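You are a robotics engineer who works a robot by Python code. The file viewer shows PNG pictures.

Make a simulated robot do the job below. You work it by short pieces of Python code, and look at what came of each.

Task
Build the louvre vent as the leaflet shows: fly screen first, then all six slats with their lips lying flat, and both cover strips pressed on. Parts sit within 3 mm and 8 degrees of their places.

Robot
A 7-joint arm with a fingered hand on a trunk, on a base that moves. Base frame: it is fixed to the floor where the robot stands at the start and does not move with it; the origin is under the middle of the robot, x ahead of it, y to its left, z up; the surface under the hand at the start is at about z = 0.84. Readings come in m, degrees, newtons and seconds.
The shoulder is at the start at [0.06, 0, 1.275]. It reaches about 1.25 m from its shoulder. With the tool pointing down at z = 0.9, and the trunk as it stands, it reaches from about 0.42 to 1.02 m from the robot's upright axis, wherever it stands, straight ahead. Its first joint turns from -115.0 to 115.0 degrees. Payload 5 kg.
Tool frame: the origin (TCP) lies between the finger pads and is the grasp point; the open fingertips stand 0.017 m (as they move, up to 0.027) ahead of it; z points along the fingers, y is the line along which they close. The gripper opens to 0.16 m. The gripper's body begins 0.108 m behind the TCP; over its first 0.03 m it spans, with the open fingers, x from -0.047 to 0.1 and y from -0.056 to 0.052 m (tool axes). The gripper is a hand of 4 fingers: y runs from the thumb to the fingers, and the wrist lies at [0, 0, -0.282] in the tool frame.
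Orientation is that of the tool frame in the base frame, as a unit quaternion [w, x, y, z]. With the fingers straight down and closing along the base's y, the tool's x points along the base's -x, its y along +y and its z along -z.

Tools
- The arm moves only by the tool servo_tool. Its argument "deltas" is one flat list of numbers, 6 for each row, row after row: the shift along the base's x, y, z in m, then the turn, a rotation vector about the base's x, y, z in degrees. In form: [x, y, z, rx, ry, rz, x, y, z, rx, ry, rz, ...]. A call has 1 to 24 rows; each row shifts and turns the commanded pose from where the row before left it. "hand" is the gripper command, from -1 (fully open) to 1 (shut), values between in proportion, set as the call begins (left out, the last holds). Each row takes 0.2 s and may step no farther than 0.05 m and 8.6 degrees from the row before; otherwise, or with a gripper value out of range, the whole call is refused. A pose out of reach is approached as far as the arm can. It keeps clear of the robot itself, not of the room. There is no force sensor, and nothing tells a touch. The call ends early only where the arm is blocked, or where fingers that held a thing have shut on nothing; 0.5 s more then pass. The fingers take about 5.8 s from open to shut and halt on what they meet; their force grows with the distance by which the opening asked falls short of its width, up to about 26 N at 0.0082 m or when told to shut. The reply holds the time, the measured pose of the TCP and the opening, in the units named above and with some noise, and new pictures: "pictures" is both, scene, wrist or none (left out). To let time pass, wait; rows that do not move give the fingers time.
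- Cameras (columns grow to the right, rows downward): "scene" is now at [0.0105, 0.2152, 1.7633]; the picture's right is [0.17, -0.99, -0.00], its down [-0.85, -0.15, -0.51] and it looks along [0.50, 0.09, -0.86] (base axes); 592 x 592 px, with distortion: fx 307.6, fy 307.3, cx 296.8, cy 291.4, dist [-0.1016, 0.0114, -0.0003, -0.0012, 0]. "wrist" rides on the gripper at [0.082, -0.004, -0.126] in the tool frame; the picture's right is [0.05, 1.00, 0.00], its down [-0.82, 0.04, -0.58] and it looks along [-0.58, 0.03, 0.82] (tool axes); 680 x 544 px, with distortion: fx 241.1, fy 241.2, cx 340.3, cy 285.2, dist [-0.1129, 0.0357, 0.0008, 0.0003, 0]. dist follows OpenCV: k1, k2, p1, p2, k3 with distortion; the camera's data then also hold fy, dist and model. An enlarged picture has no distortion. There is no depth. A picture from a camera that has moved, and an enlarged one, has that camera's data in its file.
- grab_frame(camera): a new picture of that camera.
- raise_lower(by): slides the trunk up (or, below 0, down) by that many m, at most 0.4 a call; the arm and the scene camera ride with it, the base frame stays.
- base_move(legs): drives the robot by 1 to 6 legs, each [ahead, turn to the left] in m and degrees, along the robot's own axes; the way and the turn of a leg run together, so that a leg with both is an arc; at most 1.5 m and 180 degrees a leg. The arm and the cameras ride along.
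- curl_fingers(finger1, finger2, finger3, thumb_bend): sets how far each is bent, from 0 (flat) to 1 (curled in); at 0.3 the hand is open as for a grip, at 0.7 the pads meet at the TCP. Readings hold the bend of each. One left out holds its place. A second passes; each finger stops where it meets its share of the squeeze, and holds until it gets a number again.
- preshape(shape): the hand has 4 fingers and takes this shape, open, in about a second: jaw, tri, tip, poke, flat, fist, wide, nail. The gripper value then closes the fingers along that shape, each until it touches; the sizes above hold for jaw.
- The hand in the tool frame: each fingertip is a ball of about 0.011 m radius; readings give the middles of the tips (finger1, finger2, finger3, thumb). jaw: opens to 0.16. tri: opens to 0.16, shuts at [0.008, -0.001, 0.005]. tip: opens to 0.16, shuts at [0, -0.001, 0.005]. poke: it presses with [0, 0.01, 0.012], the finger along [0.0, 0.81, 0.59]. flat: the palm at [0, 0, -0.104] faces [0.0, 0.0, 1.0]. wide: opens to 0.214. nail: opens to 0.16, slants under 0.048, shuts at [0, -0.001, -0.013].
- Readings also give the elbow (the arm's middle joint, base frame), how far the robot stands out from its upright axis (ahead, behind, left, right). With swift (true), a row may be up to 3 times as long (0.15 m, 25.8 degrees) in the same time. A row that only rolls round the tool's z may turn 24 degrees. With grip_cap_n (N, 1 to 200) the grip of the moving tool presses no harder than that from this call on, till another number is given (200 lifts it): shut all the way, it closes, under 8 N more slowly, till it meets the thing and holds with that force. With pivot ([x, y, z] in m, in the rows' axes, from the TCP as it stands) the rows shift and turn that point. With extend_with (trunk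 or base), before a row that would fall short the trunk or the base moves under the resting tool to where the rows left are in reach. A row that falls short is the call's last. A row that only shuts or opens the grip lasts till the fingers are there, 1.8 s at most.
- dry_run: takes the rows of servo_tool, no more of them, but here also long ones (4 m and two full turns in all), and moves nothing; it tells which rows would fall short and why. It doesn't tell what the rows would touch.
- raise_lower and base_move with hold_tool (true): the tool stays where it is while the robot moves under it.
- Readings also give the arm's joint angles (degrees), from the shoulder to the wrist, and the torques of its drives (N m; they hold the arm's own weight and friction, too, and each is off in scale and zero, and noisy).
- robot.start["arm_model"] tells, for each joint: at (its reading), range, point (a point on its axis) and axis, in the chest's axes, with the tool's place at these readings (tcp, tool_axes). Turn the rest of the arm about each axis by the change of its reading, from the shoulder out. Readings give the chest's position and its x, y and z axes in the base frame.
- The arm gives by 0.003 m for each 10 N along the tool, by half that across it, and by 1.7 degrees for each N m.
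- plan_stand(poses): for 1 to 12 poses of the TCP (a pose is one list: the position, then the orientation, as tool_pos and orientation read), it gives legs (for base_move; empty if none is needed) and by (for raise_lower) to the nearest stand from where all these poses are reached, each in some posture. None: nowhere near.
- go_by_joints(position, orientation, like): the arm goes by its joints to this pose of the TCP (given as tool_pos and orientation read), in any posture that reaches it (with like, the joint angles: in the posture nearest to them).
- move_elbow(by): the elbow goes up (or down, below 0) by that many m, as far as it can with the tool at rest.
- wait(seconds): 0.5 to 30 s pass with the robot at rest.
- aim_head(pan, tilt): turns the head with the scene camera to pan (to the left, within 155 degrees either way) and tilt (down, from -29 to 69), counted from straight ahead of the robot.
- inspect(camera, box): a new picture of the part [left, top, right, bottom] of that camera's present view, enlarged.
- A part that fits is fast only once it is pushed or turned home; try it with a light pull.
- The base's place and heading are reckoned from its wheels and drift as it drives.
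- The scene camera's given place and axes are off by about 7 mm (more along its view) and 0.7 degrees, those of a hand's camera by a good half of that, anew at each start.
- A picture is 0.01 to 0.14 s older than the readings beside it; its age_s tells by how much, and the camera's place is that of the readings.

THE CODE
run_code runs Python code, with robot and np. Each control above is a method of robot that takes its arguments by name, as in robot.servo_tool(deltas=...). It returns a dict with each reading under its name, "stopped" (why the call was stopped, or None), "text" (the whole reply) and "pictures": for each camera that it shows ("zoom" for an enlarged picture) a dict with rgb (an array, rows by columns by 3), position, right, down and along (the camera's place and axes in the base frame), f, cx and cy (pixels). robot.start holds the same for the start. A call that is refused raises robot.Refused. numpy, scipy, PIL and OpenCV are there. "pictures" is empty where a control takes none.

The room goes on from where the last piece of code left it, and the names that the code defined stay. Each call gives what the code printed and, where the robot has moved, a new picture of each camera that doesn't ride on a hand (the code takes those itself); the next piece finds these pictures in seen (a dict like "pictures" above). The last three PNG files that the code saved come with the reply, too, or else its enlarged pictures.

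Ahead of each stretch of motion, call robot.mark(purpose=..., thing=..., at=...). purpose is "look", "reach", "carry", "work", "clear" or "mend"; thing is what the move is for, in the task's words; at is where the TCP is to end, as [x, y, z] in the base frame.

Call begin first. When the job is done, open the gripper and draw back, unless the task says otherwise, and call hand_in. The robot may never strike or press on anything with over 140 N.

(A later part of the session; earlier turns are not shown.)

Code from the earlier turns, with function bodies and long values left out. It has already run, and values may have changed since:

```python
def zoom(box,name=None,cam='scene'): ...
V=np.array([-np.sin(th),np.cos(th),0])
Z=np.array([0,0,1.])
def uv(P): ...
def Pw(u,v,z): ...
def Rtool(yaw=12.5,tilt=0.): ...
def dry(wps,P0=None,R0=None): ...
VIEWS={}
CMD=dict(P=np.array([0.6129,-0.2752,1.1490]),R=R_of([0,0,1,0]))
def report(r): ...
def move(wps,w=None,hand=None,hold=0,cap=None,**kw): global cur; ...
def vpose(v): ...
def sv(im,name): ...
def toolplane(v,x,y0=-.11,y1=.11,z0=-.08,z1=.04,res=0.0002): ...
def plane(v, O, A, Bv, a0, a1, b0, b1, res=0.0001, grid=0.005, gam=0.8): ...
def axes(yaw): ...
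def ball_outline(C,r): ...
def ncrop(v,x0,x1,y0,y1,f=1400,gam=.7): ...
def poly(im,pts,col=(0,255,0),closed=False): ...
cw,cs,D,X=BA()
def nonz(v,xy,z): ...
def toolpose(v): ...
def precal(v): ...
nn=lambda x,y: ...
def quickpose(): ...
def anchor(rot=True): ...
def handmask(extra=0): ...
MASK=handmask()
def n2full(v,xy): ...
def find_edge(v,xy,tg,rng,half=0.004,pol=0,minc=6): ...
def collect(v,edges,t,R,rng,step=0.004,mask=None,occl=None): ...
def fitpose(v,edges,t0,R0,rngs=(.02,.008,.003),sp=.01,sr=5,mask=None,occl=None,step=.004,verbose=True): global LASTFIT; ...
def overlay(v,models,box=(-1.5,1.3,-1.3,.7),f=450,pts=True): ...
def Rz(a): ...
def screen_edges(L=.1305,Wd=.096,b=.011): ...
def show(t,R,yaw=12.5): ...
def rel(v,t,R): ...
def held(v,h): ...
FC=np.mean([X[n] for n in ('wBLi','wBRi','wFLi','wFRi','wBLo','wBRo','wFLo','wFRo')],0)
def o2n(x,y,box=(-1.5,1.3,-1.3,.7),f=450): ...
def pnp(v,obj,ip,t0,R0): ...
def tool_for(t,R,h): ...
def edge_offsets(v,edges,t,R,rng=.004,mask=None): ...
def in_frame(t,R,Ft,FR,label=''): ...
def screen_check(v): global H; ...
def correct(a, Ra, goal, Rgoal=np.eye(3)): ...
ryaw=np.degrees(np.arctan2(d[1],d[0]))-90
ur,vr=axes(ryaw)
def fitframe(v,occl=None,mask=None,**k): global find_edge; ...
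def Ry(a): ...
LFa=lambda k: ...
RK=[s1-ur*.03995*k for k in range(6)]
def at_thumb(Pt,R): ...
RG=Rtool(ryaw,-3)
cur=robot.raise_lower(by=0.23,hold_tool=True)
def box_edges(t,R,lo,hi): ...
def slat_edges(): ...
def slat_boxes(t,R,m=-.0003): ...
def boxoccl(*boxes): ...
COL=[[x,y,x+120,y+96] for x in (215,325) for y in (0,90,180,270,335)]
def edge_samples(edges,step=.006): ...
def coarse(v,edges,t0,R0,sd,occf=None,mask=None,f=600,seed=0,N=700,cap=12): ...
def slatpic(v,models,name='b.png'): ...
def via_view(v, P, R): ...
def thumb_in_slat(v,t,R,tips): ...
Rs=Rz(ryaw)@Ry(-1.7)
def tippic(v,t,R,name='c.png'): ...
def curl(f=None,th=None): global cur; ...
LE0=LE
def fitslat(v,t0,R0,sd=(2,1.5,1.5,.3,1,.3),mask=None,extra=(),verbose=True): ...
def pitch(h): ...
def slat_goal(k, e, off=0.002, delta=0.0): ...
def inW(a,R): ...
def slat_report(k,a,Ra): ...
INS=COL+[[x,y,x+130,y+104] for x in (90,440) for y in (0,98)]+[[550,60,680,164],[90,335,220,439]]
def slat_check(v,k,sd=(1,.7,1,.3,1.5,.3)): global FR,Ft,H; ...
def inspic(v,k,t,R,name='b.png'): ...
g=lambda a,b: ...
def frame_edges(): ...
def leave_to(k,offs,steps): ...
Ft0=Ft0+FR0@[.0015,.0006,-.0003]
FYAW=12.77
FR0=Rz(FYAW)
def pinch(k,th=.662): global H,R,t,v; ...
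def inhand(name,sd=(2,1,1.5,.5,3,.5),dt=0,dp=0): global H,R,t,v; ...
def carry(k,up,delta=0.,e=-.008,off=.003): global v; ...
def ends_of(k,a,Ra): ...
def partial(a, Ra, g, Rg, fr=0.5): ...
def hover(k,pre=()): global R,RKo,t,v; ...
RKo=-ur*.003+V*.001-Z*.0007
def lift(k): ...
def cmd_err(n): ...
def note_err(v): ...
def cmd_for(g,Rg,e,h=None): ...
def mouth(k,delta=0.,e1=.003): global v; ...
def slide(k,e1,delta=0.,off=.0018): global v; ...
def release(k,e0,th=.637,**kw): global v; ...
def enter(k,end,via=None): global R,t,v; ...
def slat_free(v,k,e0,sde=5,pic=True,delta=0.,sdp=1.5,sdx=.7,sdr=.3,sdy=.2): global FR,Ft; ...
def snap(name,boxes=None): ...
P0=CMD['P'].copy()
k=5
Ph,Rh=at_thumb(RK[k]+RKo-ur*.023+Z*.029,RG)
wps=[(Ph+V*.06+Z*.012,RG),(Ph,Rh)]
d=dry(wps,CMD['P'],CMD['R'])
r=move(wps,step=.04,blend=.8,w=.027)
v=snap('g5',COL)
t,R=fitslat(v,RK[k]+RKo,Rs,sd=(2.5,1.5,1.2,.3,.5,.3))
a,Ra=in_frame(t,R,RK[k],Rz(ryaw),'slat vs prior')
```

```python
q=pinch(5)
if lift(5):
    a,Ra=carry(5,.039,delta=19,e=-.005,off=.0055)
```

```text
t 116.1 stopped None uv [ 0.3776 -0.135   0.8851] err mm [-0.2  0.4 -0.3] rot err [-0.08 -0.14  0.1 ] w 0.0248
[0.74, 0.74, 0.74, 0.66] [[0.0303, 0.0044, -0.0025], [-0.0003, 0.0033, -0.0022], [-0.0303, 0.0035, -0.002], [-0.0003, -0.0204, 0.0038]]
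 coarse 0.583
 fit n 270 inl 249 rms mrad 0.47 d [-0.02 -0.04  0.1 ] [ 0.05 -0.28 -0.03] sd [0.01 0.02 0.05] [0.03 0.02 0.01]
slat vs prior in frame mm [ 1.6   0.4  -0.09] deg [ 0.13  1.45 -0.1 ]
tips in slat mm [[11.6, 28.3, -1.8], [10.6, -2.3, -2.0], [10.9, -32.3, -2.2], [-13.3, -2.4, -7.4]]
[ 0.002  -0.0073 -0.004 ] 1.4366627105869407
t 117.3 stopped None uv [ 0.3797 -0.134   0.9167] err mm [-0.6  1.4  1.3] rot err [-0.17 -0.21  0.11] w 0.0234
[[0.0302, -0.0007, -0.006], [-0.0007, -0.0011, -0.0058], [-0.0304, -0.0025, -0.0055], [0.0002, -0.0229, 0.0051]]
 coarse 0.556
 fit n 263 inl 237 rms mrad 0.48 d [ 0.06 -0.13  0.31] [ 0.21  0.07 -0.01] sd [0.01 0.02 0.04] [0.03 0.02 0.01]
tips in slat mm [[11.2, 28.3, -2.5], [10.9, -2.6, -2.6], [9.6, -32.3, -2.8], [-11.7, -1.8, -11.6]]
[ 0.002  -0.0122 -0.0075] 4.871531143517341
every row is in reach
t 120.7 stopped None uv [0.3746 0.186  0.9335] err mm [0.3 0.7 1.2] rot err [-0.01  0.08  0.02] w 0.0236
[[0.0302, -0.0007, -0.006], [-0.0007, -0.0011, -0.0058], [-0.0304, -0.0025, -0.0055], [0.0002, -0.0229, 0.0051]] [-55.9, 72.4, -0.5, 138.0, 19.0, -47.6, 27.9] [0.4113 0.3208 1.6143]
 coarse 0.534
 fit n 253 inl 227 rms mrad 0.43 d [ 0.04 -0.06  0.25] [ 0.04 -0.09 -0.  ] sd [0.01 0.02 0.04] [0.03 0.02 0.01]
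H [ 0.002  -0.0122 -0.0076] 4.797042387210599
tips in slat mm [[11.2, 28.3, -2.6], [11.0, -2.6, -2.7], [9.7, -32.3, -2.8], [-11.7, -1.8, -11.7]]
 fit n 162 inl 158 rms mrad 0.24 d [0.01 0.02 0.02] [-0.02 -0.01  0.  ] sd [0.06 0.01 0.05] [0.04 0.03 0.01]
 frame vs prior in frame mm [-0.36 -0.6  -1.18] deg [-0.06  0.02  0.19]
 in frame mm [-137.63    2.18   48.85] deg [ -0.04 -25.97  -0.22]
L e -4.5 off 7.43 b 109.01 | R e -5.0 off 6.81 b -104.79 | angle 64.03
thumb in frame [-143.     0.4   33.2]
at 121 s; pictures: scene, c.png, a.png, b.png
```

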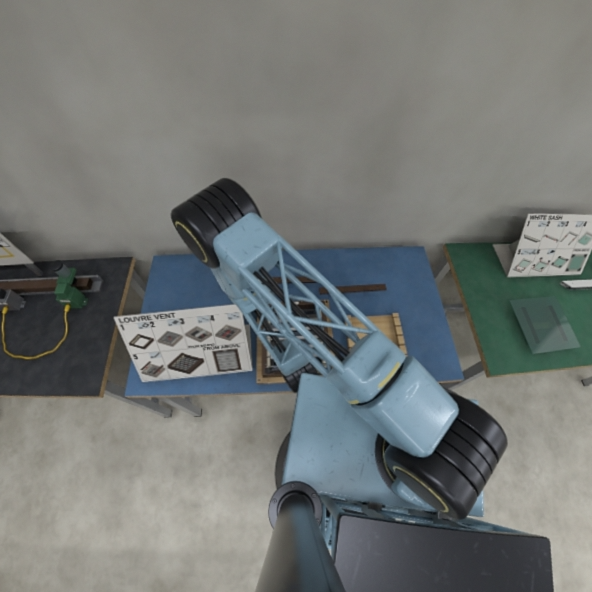

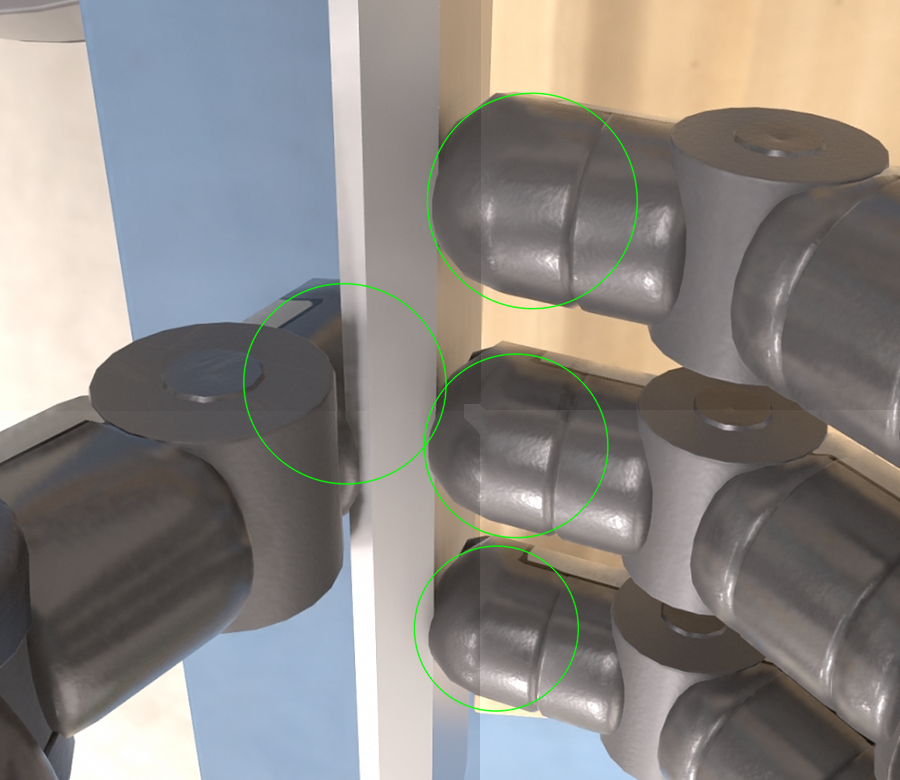

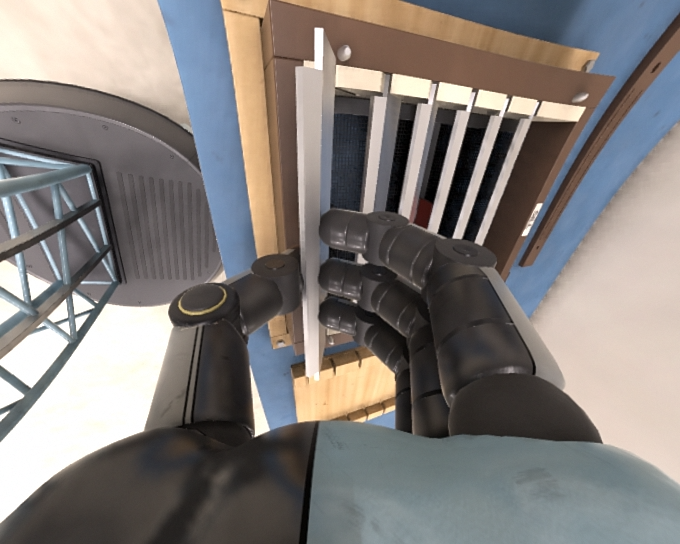

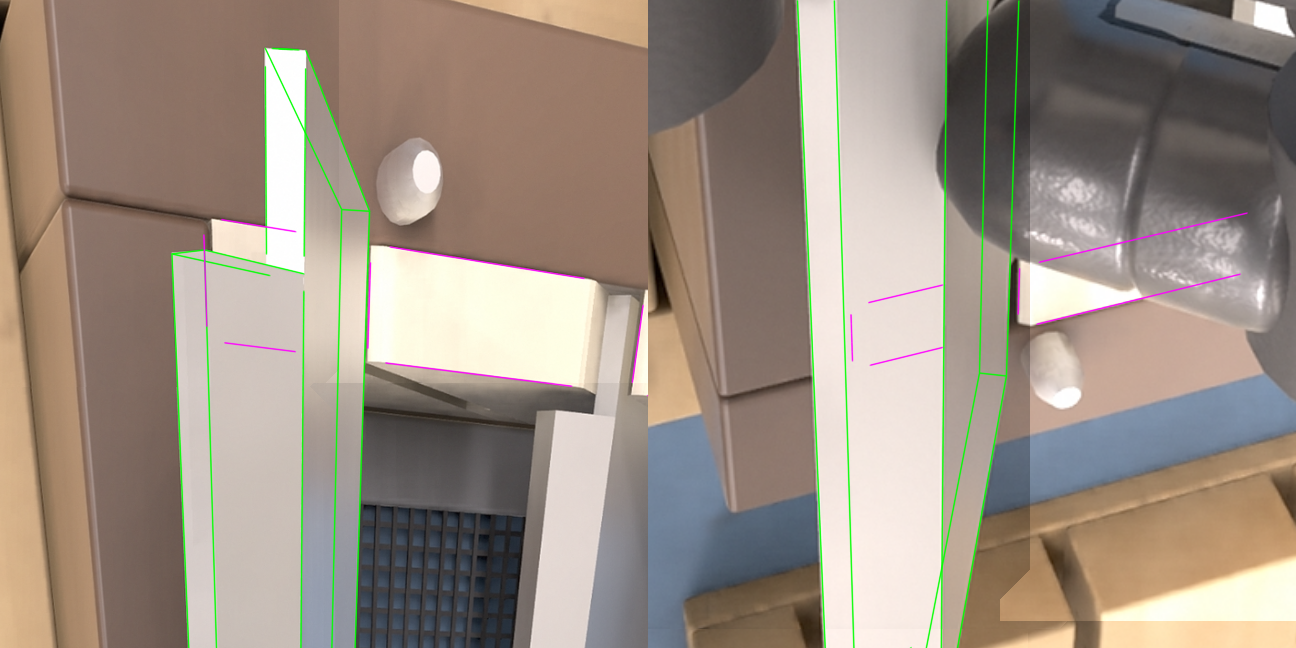

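```python
EM=.6*np.array([-.7,.4,.2,-.05,0,-.1])+.4*note_err(v)
a,Ra,ok=mouth(5,19,.0035); print(ok); note_err(v)
```

```text
cmd err [ 1.39  2.11  0.95  0.01 -0.04 -0.27]
cmd err [ 1.39  2.11  0.95  0.01 -0.04 -0.27]
t 121.7 stopped None uv [0.3782 0.1844 0.9232] err mm [1.1 0.7 0.2] rot err [-0.02  0.13 -0.15] w 0.0236
 coarse 0.541
 fit n 254 inl 226 rms mrad 0.42 d [ 0.02 -0.07  0.19] [ 0.04  0.04 -0.02] sd [0.01 0.02 0.04] [0.03 0.02 0.01]
H [ 0.002  -0.0122 -0.0076] 4.87429524532448
tips in slat mm [[11.3, 28.3, -2.6], [11.0, -2.6, -2.7], [9.6, -32.3, -2.9], [-11.7, -1.8, -11.7]]
 fit n 172 inl 171 rms mrad 0.23 d [ 0.05  0.03 -0.01] [-0.04 -0.03 -0.01] sd [0.04 0.01 0.03] [0.03 0.02 0.01]
 frame vs prior in frame mm [ 0.36 -2.23 -0.22] deg [-0.15  0.01  0.19]
 in frame mm [-135.72    0.92   38.13] deg [ -0.02 -26.    -0.14]
L e 4.4 off 1.12 b 107.77 | R e 4.0 off 0.71 b -106.03 | angle 64.00
thumb in frame [-141.1   -0.9   22.5]
True
cmd err [ 0.56  2.47 -0.5   0.08  0.04 -0.4 ]
at 122 s; pictures: scene, a.png, b.png
```

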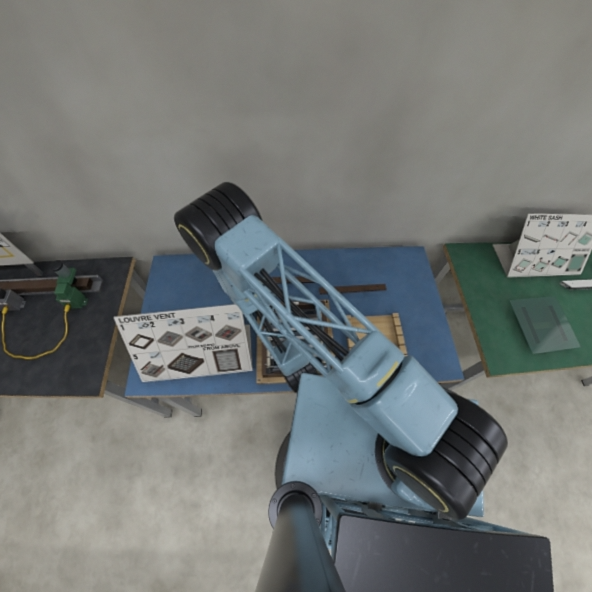

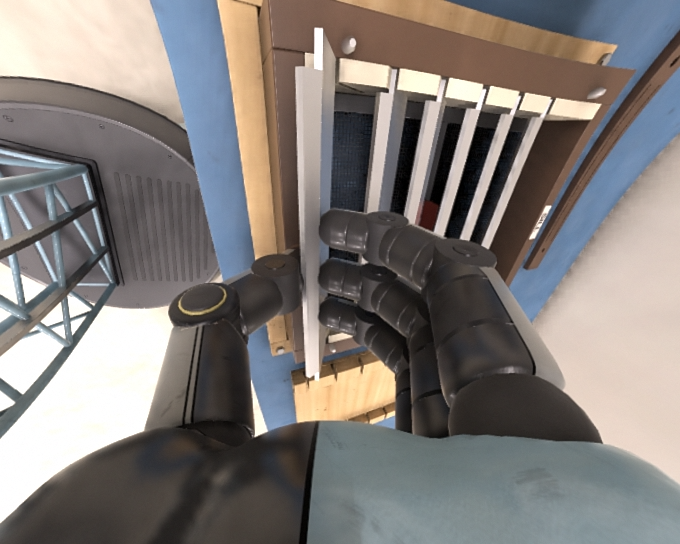

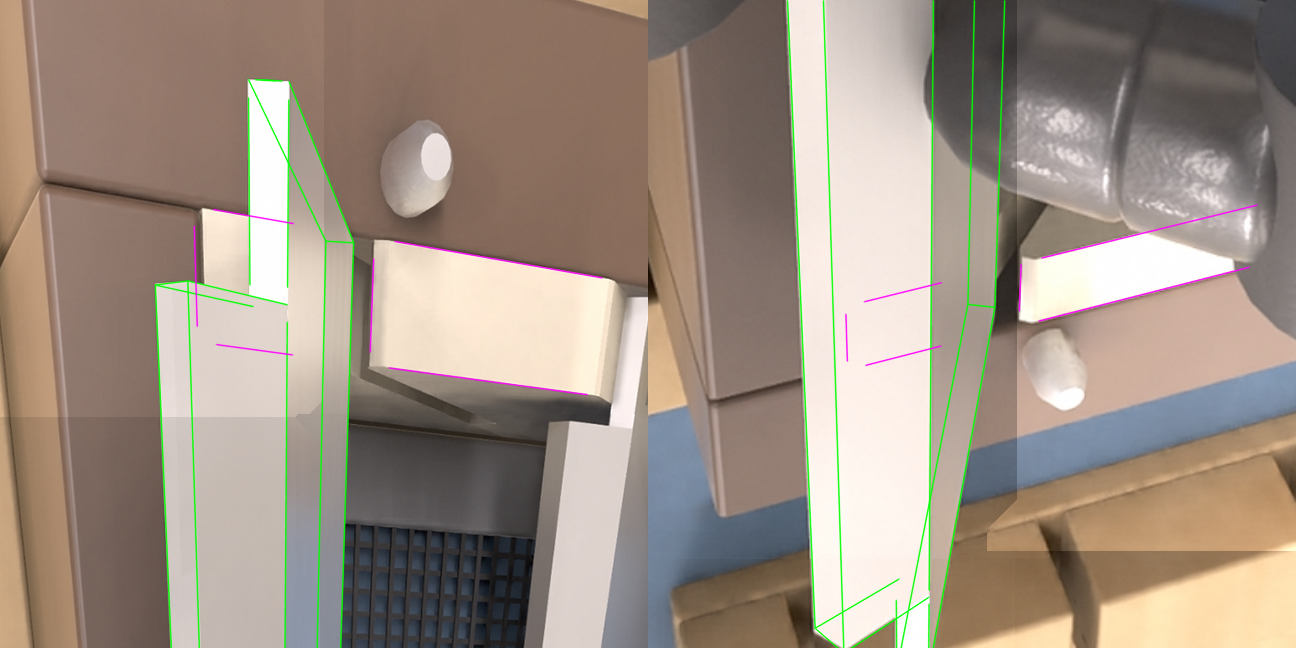

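```python
EM=np.array([.8,2.0,.1,.03,0,-.3])
a,Ra=slide(5,.0097,18.5,.0013); e,off,b=ends_of(5,a,Ra)
if e.min()>.008 and off.max()<.0025: a,Ra=release(5,.0095,None,delta=20,sdx=1.5,sde=1.5,sdp=2)
```

```text
cmd err [ 0.56  2.47 -0.5   0.08  0.04 -0.4 ]
t 122.4 stopped None uv [0.3808 0.1842 0.9206] err mm [-0.1  1.2  1.6] rot err [ 0.07 -0.02  0.21] w 0.0236
[[0.0302, -0.0007, -0.006], [-0.0007, -0.0011, -0.0058], [-0.0304, -0.0025, -0.0055], [0.0002, -0.0229, 0.0051]]
 coarse 0.545
 fit n 252 inl 228 rms mrad 0.43 d [ 0.04 -0.07  0.21] [ 0.07 -0.07  0.01] sd [0.01 0.02 0.04] [0.03 0.02 0.01]
H [ 0.002  -0.0122 -0.0075] 4.683269936075414
tips in slat mm [[11.2, 28.3, -2.5], [11.0, -2.6, -2.6], [9.7, -32.3, -2.8], [-11.6, -1.8, -11.7]]
 fit n 169 inl 168 rms mrad 0.23 d [ 0.11  0.05 -0.02] [-0.07 -0.05 -0.01] sd [0.05 0.01 0.03] [0.04 0.03 0.01]
 frame vs prior in frame mm [ 1.39 -1.05 -0.67] deg [-0.16 -0.02  0.13]
 in frame mm [-132.52   -0.28   35.04] deg [  0.1  -26.34   0.2 ]
L e 8.4 off 1.02 b 106.74 | R e 9.1 off 1.46 b -107.06 | angle 63.66
thumb in frame [-137.8   -2.1   19.4]
t 123.7 stopped None uv [0.3793 0.1843 0.9189] err mm [-1.6  1.2 -0.1] rot err [ 0.07 -0.02  0.21] w 0.0344
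[0.67, 0.67, 0.67, 0.66] [[0.0299, 0.0188, 0.003], [-0.0005, 0.018, 0.0029], [-0.03, 0.0179, 0.0028], [-0.0005, -0.02, 0.0041]]
 frame vs prior in frame mm [-1.18 -0.38  0.55] deg [-0.16 -0.19  0.11]
 coarse 0.554
 fit n 218 inl 216 rms mrad 0.43 d [ 0.09 -0.26  0.68] [ 0.43  1.82 -0.01] sd [0.01 0.02 0.05] [0.03 0.15 0.01]
 in frame mm [-128.17   -0.36   35.31] deg [  0.29 -20.07   0.04]
L e 9.3 off 0.18 b 106.77 | R e 10.3 off -0.30 b -107.03 | angle 69.93
tips in slat mm [[26.1, 28.2, -9.0], [25.6, -2.2, -8.8], [25.8, -31.7, -8.6], [-12.3, -2.5, -11.0]]
thumb in frame [-136.    -2.8   20.7]
at 124 s; pictures: scene, a.png, b.png
```

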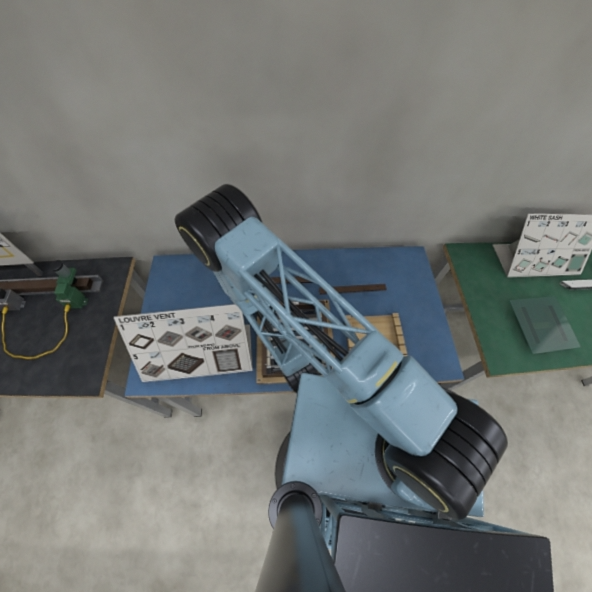

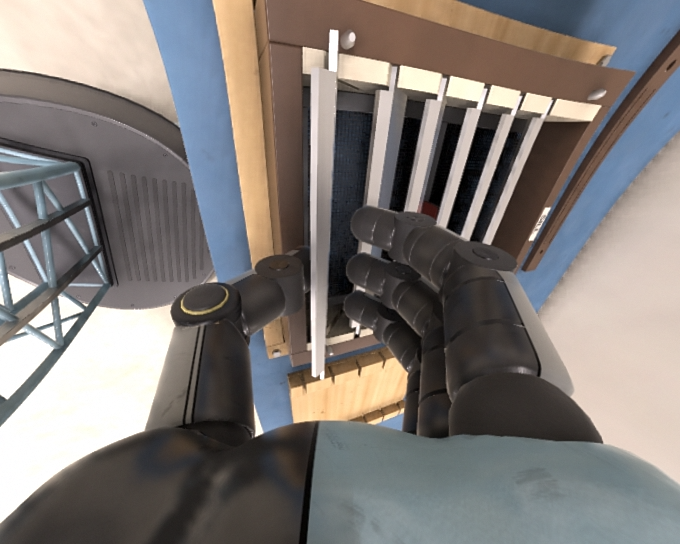

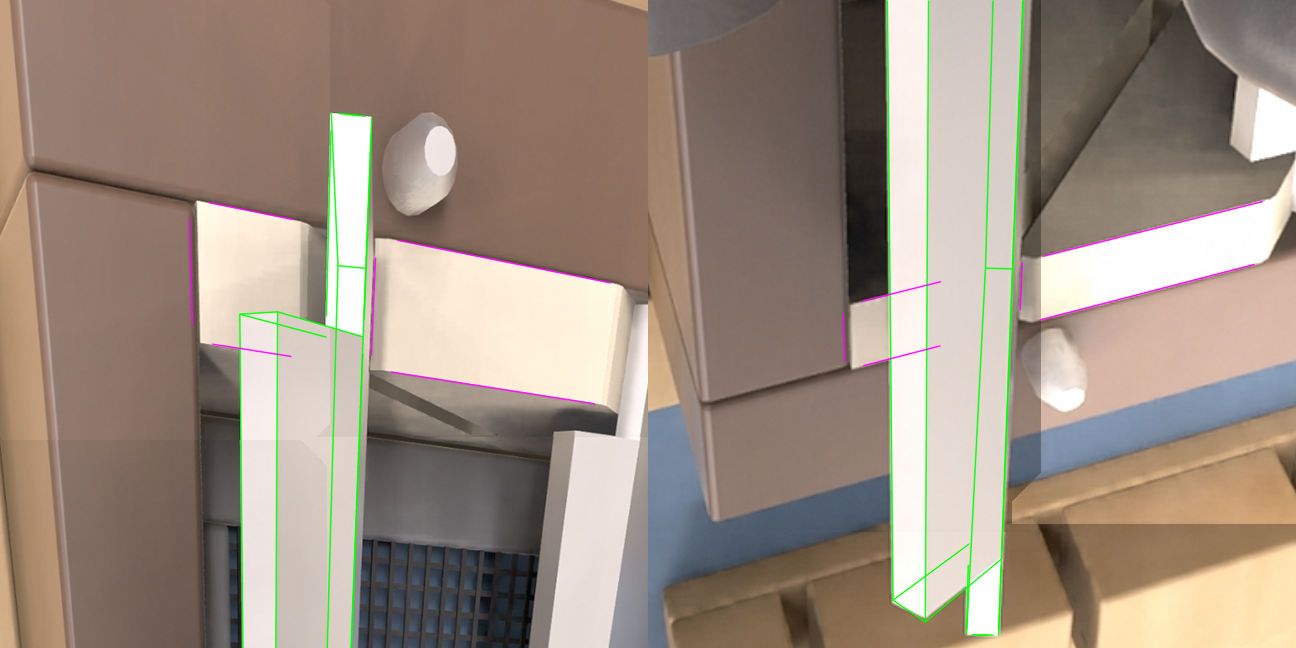

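```python
r=move([(CMD['P']+FR0@[-.008,-.02,-.001],CMD['R'],.007)],ease=False); print(cur['fingertips'])
v=snap('i5e',INS); precal(v); a,Ra=slat_free(v,5,.013,delta=12,sdx=1.5,sde=2,sdp=2); tippic(v,None,None)
```

```text
t 125.0 stopped None uv [0.3734 0.1648 0.919 ] err mm [0.5 1.7 1. ] rot err [ 0.07 -0.02  0.21] w 0.0363
[[0.0299, 0.0206, 0.0031], [0.0001, 0.0198, 0.0037], [-0.0302, 0.0202, 0.0032], [0.0006, -0.0209, 0.0034]]
 frame vs prior in frame mm [-0.27 -0.06 -0.55] deg [-0.27 -0.13  0.17]
 coarse 0.552
 fit n 225 inl 204 rms mrad 0.35 d [0.21 1.25 1.15] [0.12 0.04 0.01] sd [0.03 0.28 0.15] [0.1  0.02 0.02]
 in frame mm [-133.      1.32   32.55] deg [ -0.03 -28.88  -0.01]
L e 10.8 off 1.04 b 108.19 | R e 10.7 off 1.07 b -105.61 | angle 61.12
tips in slat mm [[25.7, 6.8, -10.1], [25.1, -23.0, -10.7], [25.8, -53.3, -10.4], [-15.2, -22.9, -5.2]]
thumb in frame [-143.8  -21.5   20.6]
at 125 s; pictures: scene, a.png, b.png, c.png
```

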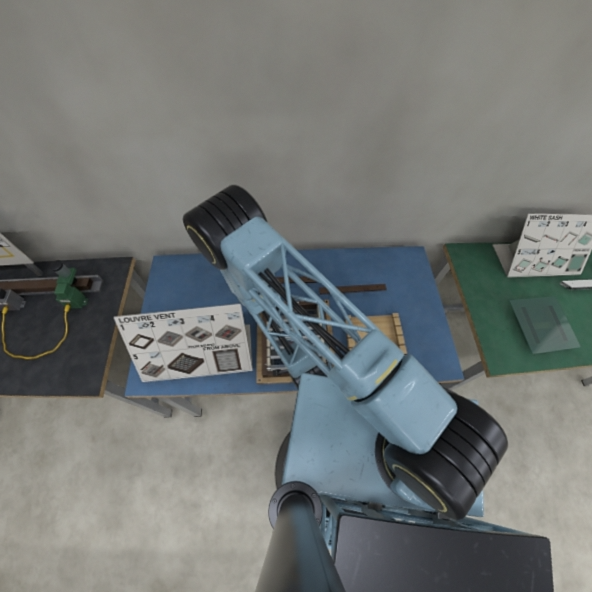

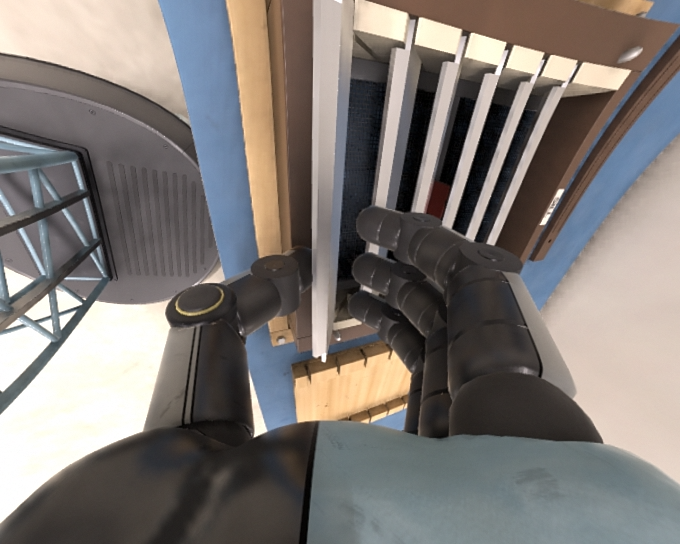

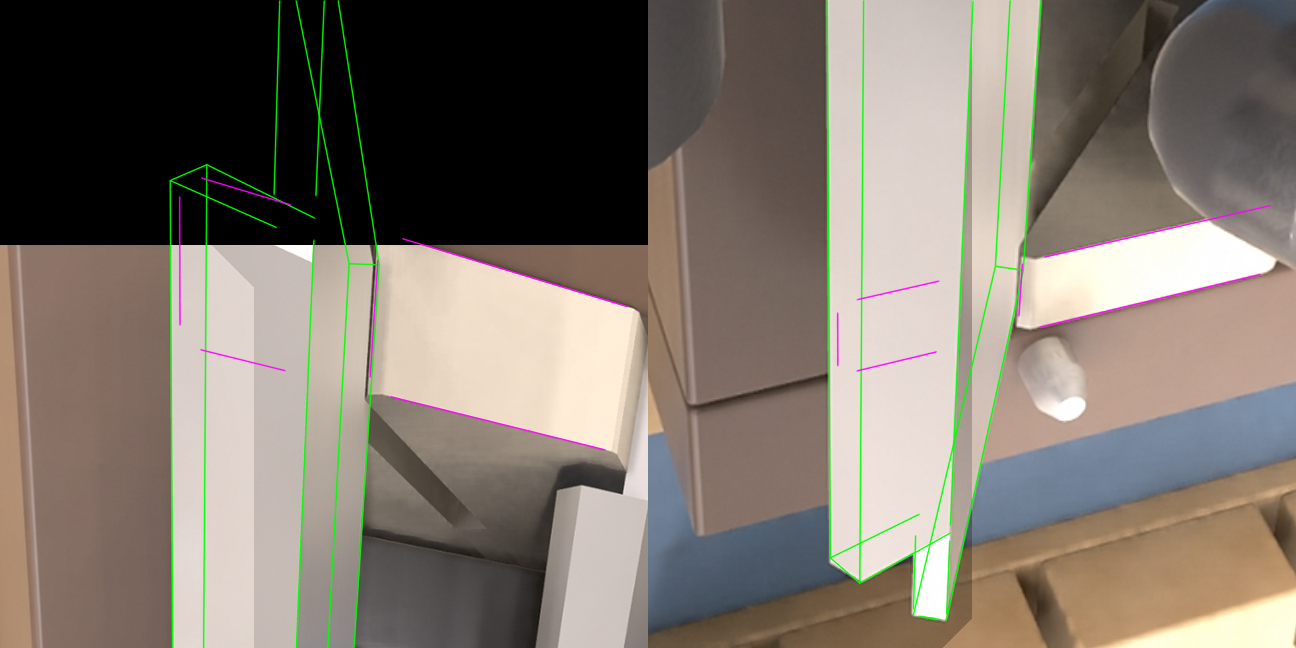

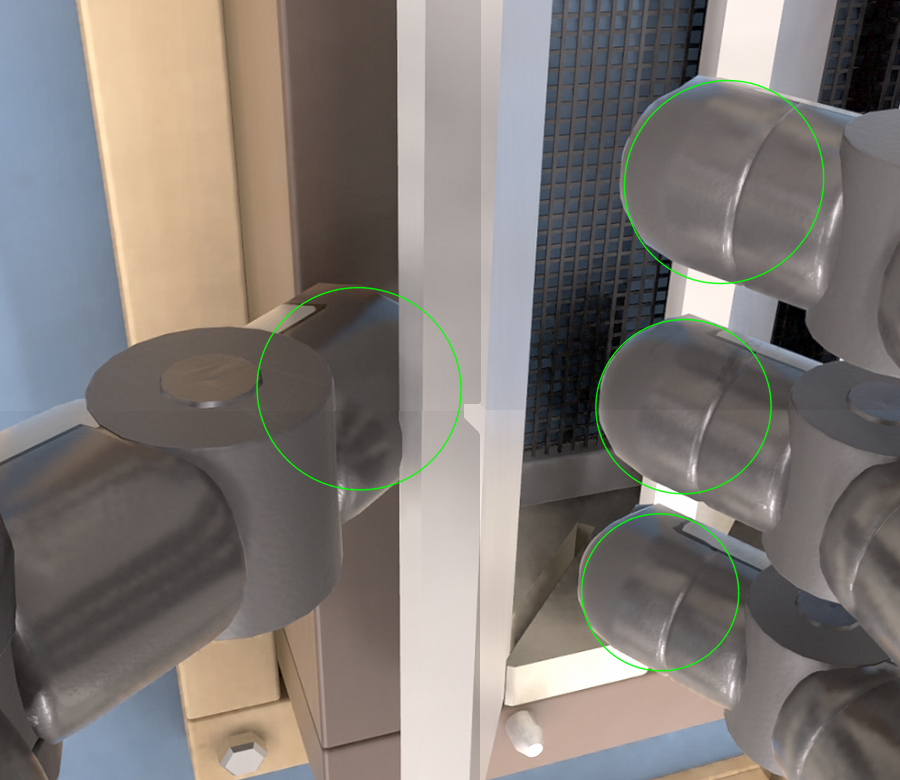

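```python
r=move([(CMD['P']+FR0@[-.008,-.022,-.0015],CMD['R'],.007)],ease=False); print(cur['fingertips'])
v=snap('i5f',INS); precal(v); a,Ra=slat_free(v,5,.016,delta=8,sdx=1.5,sde=3,sdp=2); tippic(v,None,None)
```

```text
t 126.5 stopped None uv [0.3664 0.1414 0.9184] err mm [1.3 0.4 1.9] rot err [ 0.07 -0.02  0.21] w 0.0374
[[0.0299, 0.0206, 0.0031], [0.0001, 0.0198, 0.0037], [-0.0302, 0.0202, 0.0032], [0.0001, -0.0234, 0.0036]]
 frame vs prior in frame mm [-0.04  0.23 -1.59] deg [-0.03 -0.01  0.05]
 coarse 0.362
 fit n 150 inl 129 rms mrad 0.4 d [0.31 1.79 0.65] [-0.43  0.23  0.11] sd [0.08 0.42 0.25] [0.17 0.04 0.05]
 in frame mm [-129.9     1.8    29.93] deg [ -0.13 -41.07   0.08]
L e 16.6 off 10.55 b 108.63 | R e 16.3 off 11.03 b -105.17 | angle 48.93
tips in slat mm [[15.7, -16.2, -7.1], [15.0, -46.0, -7.6], [15.7, -76.3, -7.4], [-25.7, -46.4, 6.9]]
thumb in frame [-153.8  -44.6   18.4]
at 126 s; pictures: scene, a.png, b.png, c.png
```

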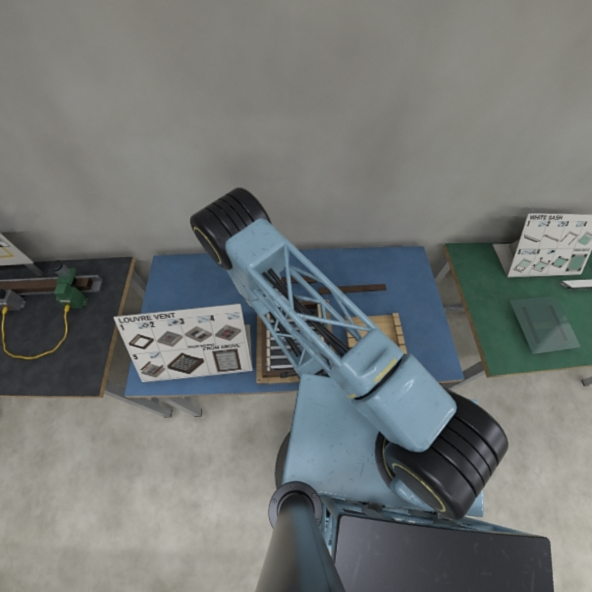

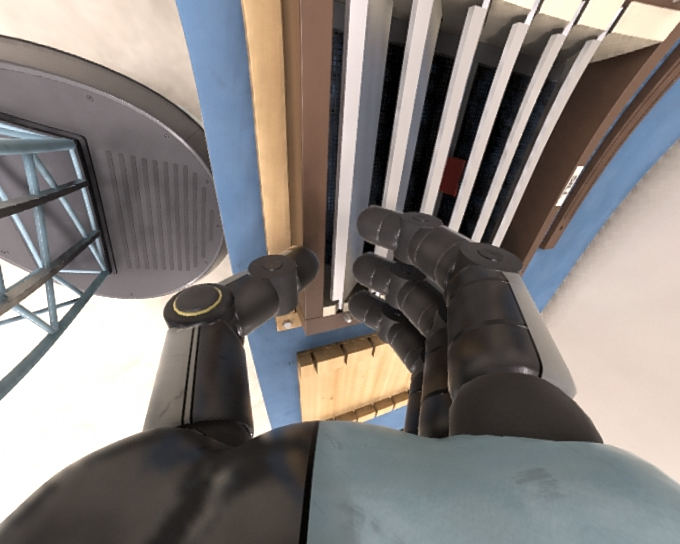

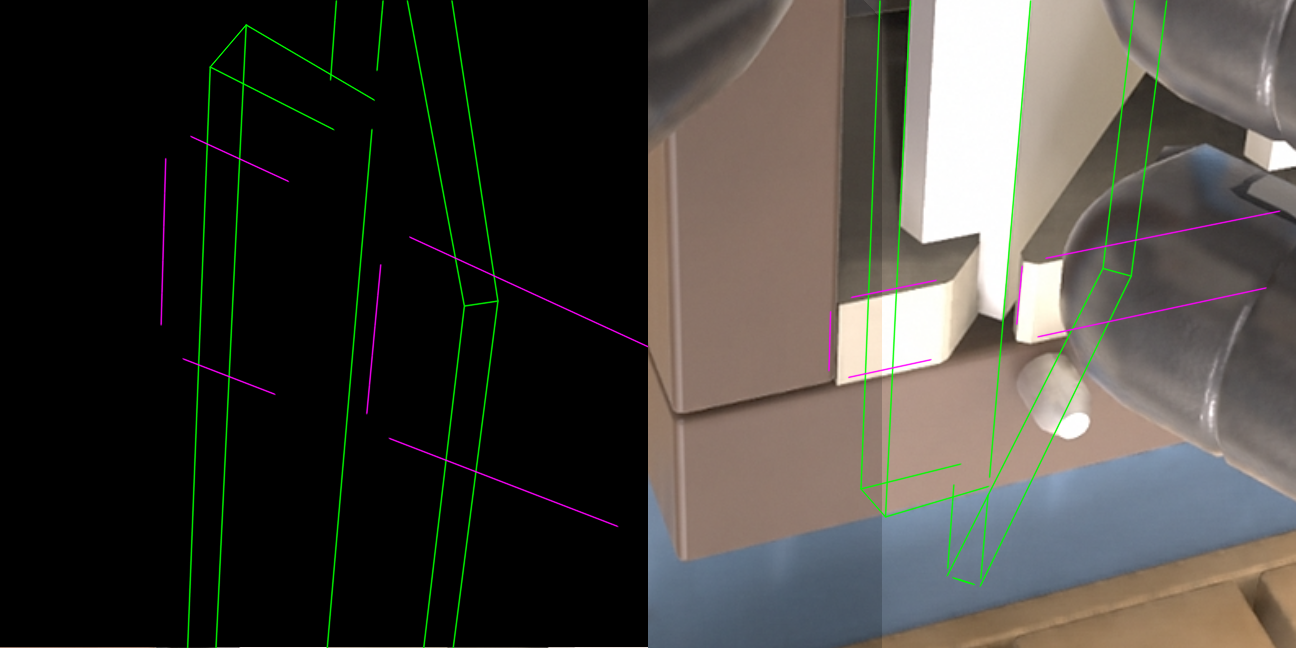

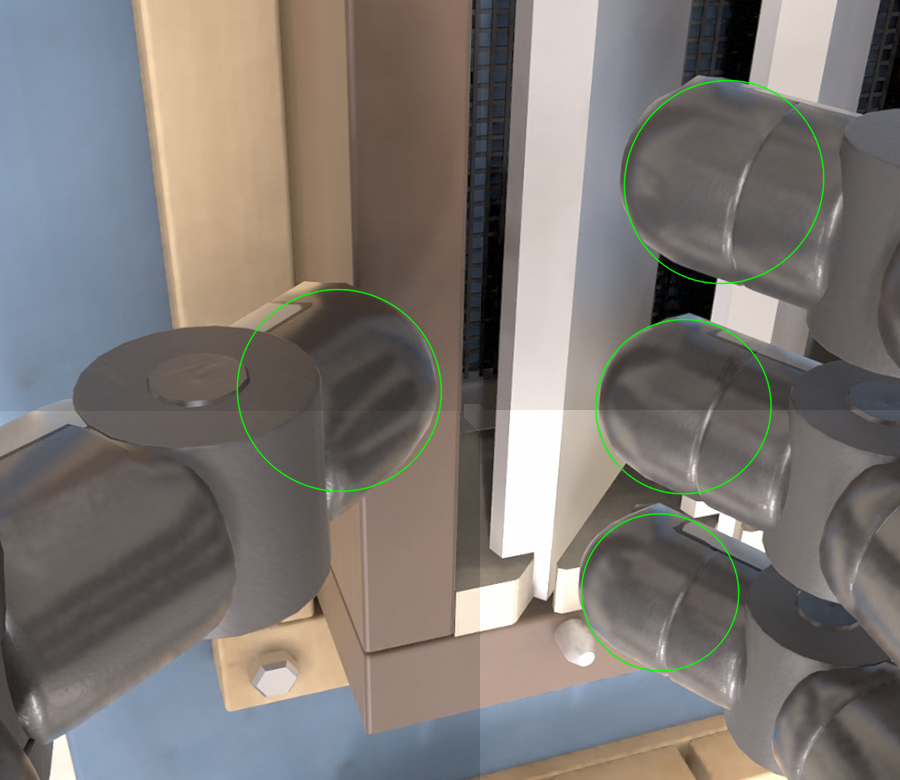

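```python
a,Ra=slat_free(v,5,.051,sde=2)
import io,contextlib
def quiet(f,*a,**k):
    with contextlib.redirect_stdout(io.StringIO()): return f(*a,**k)
F=quiet(fitframe,VIEWS['i5e'],mask=MASK); F2=quiet(fitframe,VIEWS['i5d'],mask=MASK); F3=quiet(fitframe,VIEWS['i0b'],mask=MASK)
def pinview(v,F,a,b):
    O=F[0]+F[1]@[a,b,0]; d=O-vpose(v)[0]; d[2]=0; d/=np.linalg.norm(d); return plane(v,O,np.cross(d,Z),Z,-.007,.007,-.007,.014,.00004,.002)
sv(np.hstack([pinview(VIEWS['i5e'],F,-.11,-.1127),pinview(VIEWS['i5d'],F2,.11,.1127),pinview(VIEWS['i0b'],F3,.11,.1127),pinview(VIEWS['w2'],(FC,Rz(12.9)),.11,-.1127)]),'a.png')
sb=(X['hb1']+X['hb2'])/2; d=X['hb1']-X['hb2']; byaw=np.degrees(np.arctan2(d[1],d[0]))-90; sa=(X['ha1']+X['ha2'])/2; d2=X['ha1']-X['ha2']; ayaw=np.degrees(np.arctan2(d2[1],d2[0]))-90
print(uv(sb),byaw,np.linalg.norm(d),uv(sa),ayaw,np.linalg.norm(d2))
ub,vb=axes(byaw); ua,va=axes(ayaw)
sv(np.vstack([np.hstack([plane(VIEWS['w1'],sb,vb,ub,x,x+.065,-.02,.02,.0001) for x in (-.155,.09)]),np.hstack([plane(VIEWS['w2'],sa,va,ua,.09,.155,-.02,.02,.0001),plane(VIEWS['w6'],sa+va*.1473,ua,Z,-.0325,.0325,-.02,.02,.0001)])[:,:1300]]),'c.png')
```

```text
frame vs prior in frame mm [-0.04  0.23 -1.59] deg [-0.03 -0.01  0.05]
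 coarse 0.585
 fit n 203 inl 176 rms mrad 0.35 d [0.89 2.19 2.41] [ 0.    0.37 -0.01] sd [0.1  0.3  0.25] [0.12 0.05 0.05]
 in frame mm [-115.77    2.35   -0.49] deg [  0.1  -44.28   0.11]
L e 47.8 off 1.70 b 109.35 | R e 48.3 off 1.91 b -104.45 | angle 45.72
tips in slat mm [[26.4, -16.7, 23.7], [25.7, -46.5, 23.4], [26.5, -76.8, 23.6], [-14.1, -46.9, 40.2]]
thumb in frame [-153.8  -44.6   18.4]
[ 0.7218 -0.0743  0.8469] 14.182803502944822 0.21992383471947505 [0.778  0.227  0.8467] 11.835908901123545 0.2199554411667248
at 126 s; pictures: b.png, a.png, c.png
```

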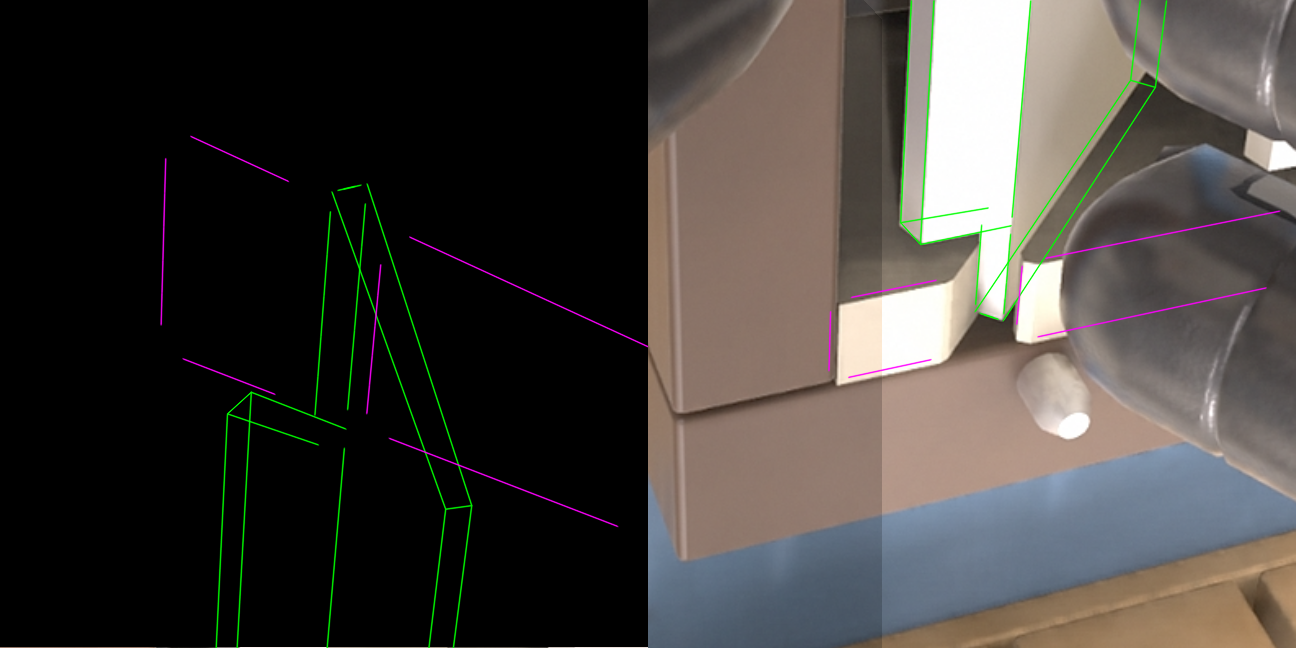

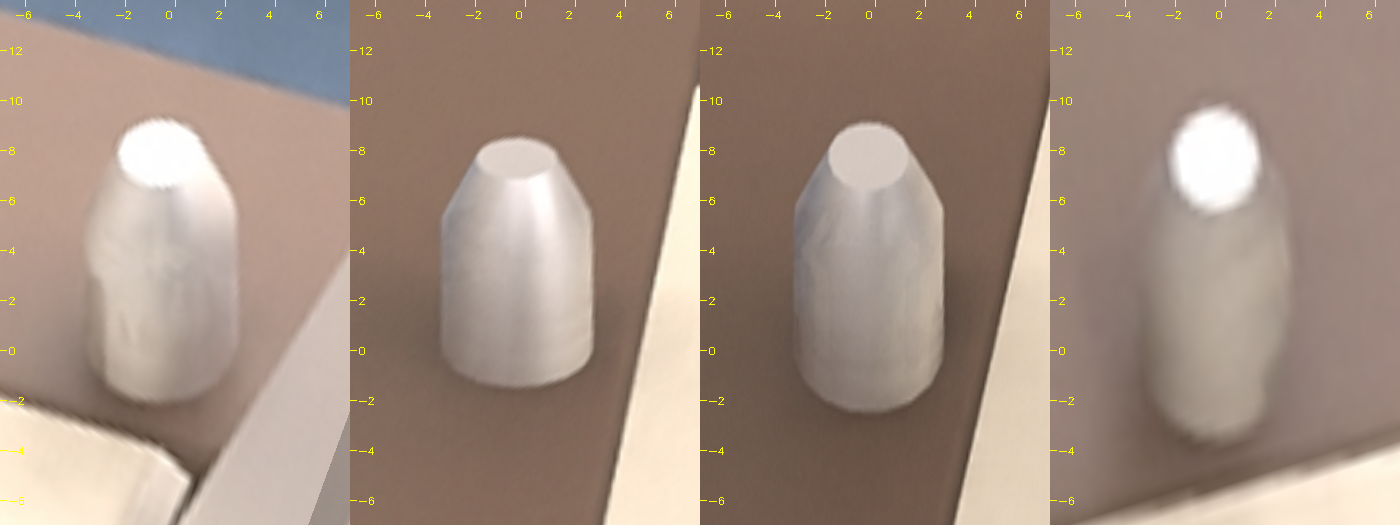

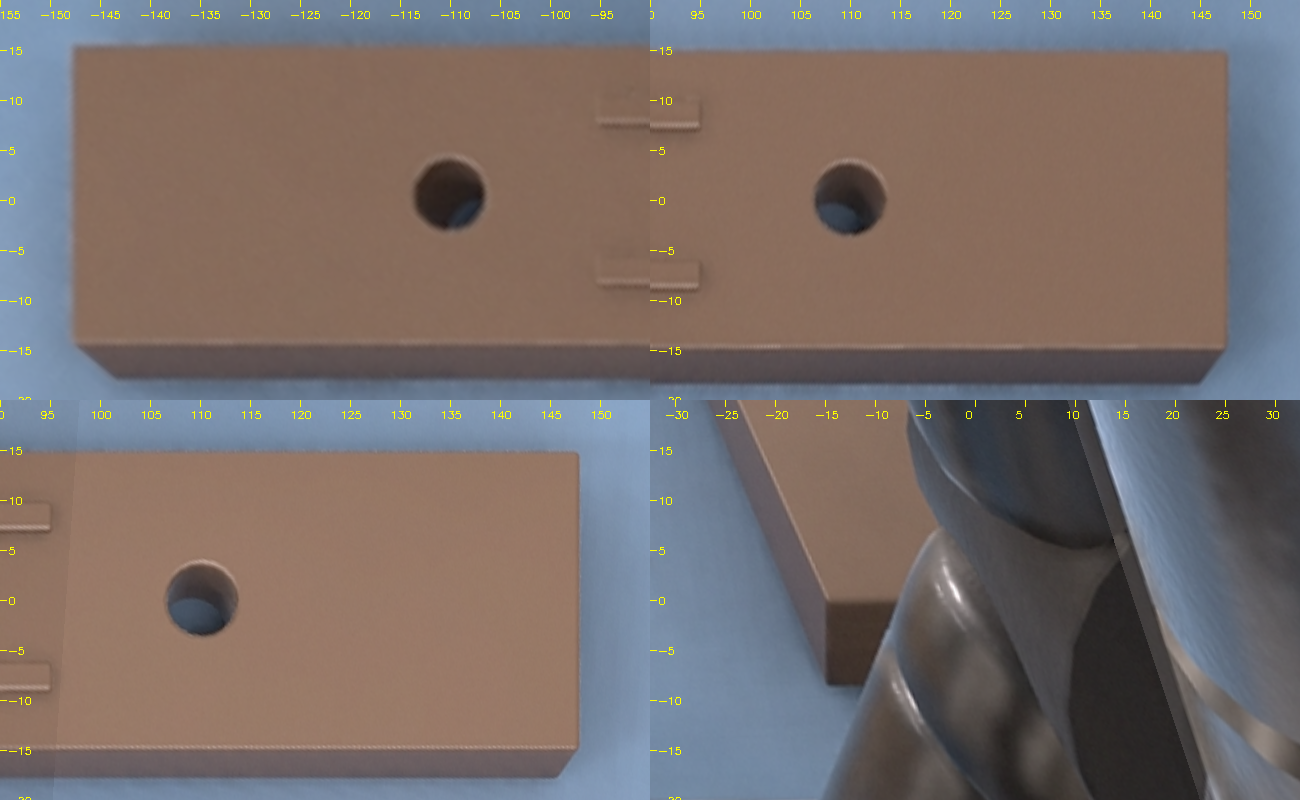

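```python
RB=Rtool(byaw,0); Phb=sb+Z*.045
print(dry([(Pw(.39,.125,.955),Rtool(13,18)),(Phb+Z*.05,RB),(sb-Z*.005,RB),(sb+Z*.09,RB),(Ft0+FR0@[0,-.113,.03],Rtool(FYAW-90)),(Ft0+FR0@[0,-.113,.0],Rtool(FYAW-90)),(sa+Z*.08,Rtool(ayaw,-8)),(sa-Z*.005,Rtool(ayaw,-8)),(sa+Z*.09,Rtool(ayaw,-8)),(Ft0+FR0@[0,.113,.01],Rtool(FYAW-90,-8))],CMD['P'],CMD['R']))
robot.mark(purpose='clear',thing='slat',at=[float(x) for x in Pw(.385,.13,.955)])
r=move([(Pw(.385,.13,.955),Rtool(13,18))],step=.02,ease=False)
robot.mark(purpose='reach',thing='cover strip',at=[float(x) for x in sb-Z*.004])
cur=robot.preshape(shape='nail'); report(cur); print(cur['fingertips'])
r=move([(Pw(.66,-.04,.95),Rtool(14,3)),(Phb,RB)],step=.021,blend=2,w=.042,cap=12); print(cur['text'])
v=snap('b0'); precal(v)
```

```text
every row is in reach
fingertips at the last pose, as now bent (base frame): [[0.455, 0.39, 0.892], [0.426, 0.384, 0.891], [0.396, 0.377, 0.892], [0.416, 0.425, 0.897]]
t 127.5 stopped None uv [0.3845 0.1317 0.9558] err mm [-0.5  1.7  0.8] rot err [ 0.02 -0.19  0.25] w 0.0367
t 128.4 stopped None uv [0.3843 0.1318 0.9555] err mm [-0.7  1.8  0.5] rot err [-0.11 -0.17  0.06] w 0.1599
[[0.0305, 0.1144, -0.0059], [-0.0002, 0.0902, 0.0067], [-0.0306, 0.1131, -0.006], [0.0002, -0.0868, 0.0066]]
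t 133.2 stopped None uv [ 0.7225 -0.0725  0.8935] err mm [0.8 1.8 1.6] rot err [ 0.18  0.15 -0.05] w 0.0411
t: 133.2
tool_pos: [0.7211, 0.0856, 0.8935]
orientation: [-0.002, 0.615, 0.789, 0.0]
width: 0.0411
shape: nail
bend: [0.01, 0.64, 0.01, 0.5]
fingertips: [[0.0311, 0.1246, -0.0151], [-0.0001, 0.0318, -0.012], [-0.0299, 0.125, -0.015], [0.0006, -0.0345, -0.0139]]
joint angles: [-0.7, 74.2, 8.8, 89.4, -27.3, 18.6, 15.1]
joint torques: [0.77, -46.84, 2.44, -6.12, 0.04, -0.09, -0.32]
elbow: [0.5524, 0.0127, 1.6004]
joints allow a turn about the tool's z of: [230.0, -220.0]
trunk travel left (down, up): [-0.86, 0.13]
robot x, y, heading: [0.0025, 0.0023, -0.0]
stands out: [0.866, 0.31, 0.35, 0.35]
chest position: [0.0003, 0.001, 1.5041]
chest axes: [[1.0, 0.0, -0.0002], [0.0, 1.0, -0.0003], [0.0002, 0.0003, 1.0]]
head pan, tilt: [9.8, 59.4]
at 133 s; pictures: scene, a.png
```

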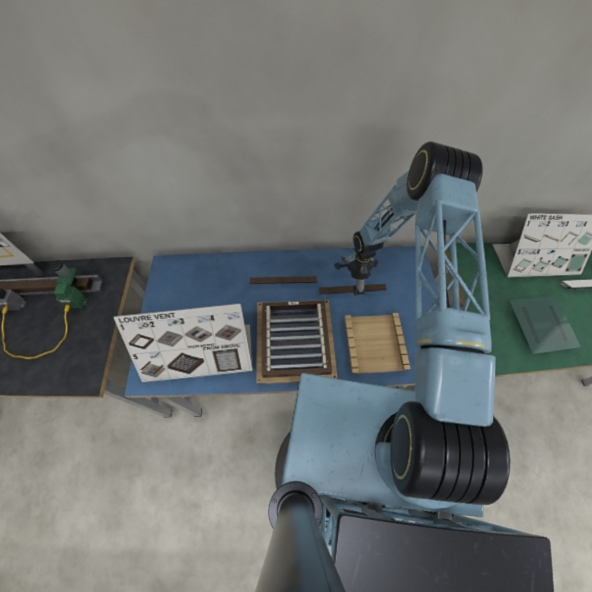

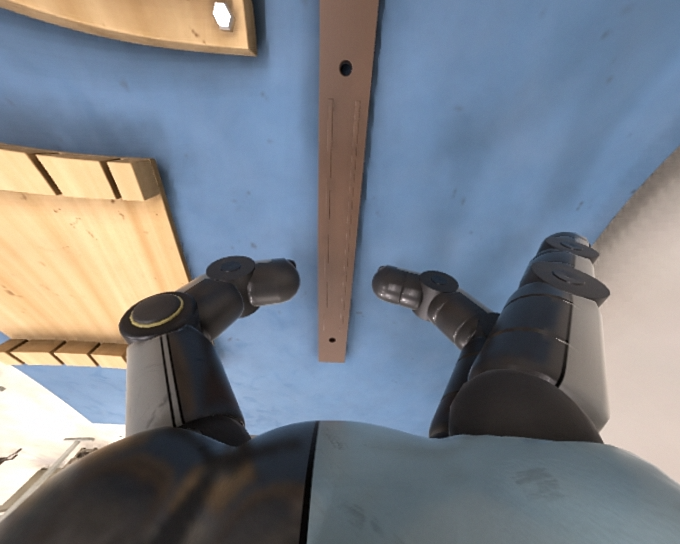

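```python
zoom([250,295,342,387],'a.png')
im,f=ncrop(v,-.6,.6,-.25,.2,f=1100,gam=.6)
for C,r_ in zip(v['read']['fingertips'][1::2],(.011,.0126)): poly(im,f(ball_outline(np.array(C),r_)))
sv(im,'b.png'); sv(toolplane(v,.012,-.10,.10,-.08,.02)[0],'c.png')
```

```text
at 133 s; pictures: a.png, b.png, c.png
```

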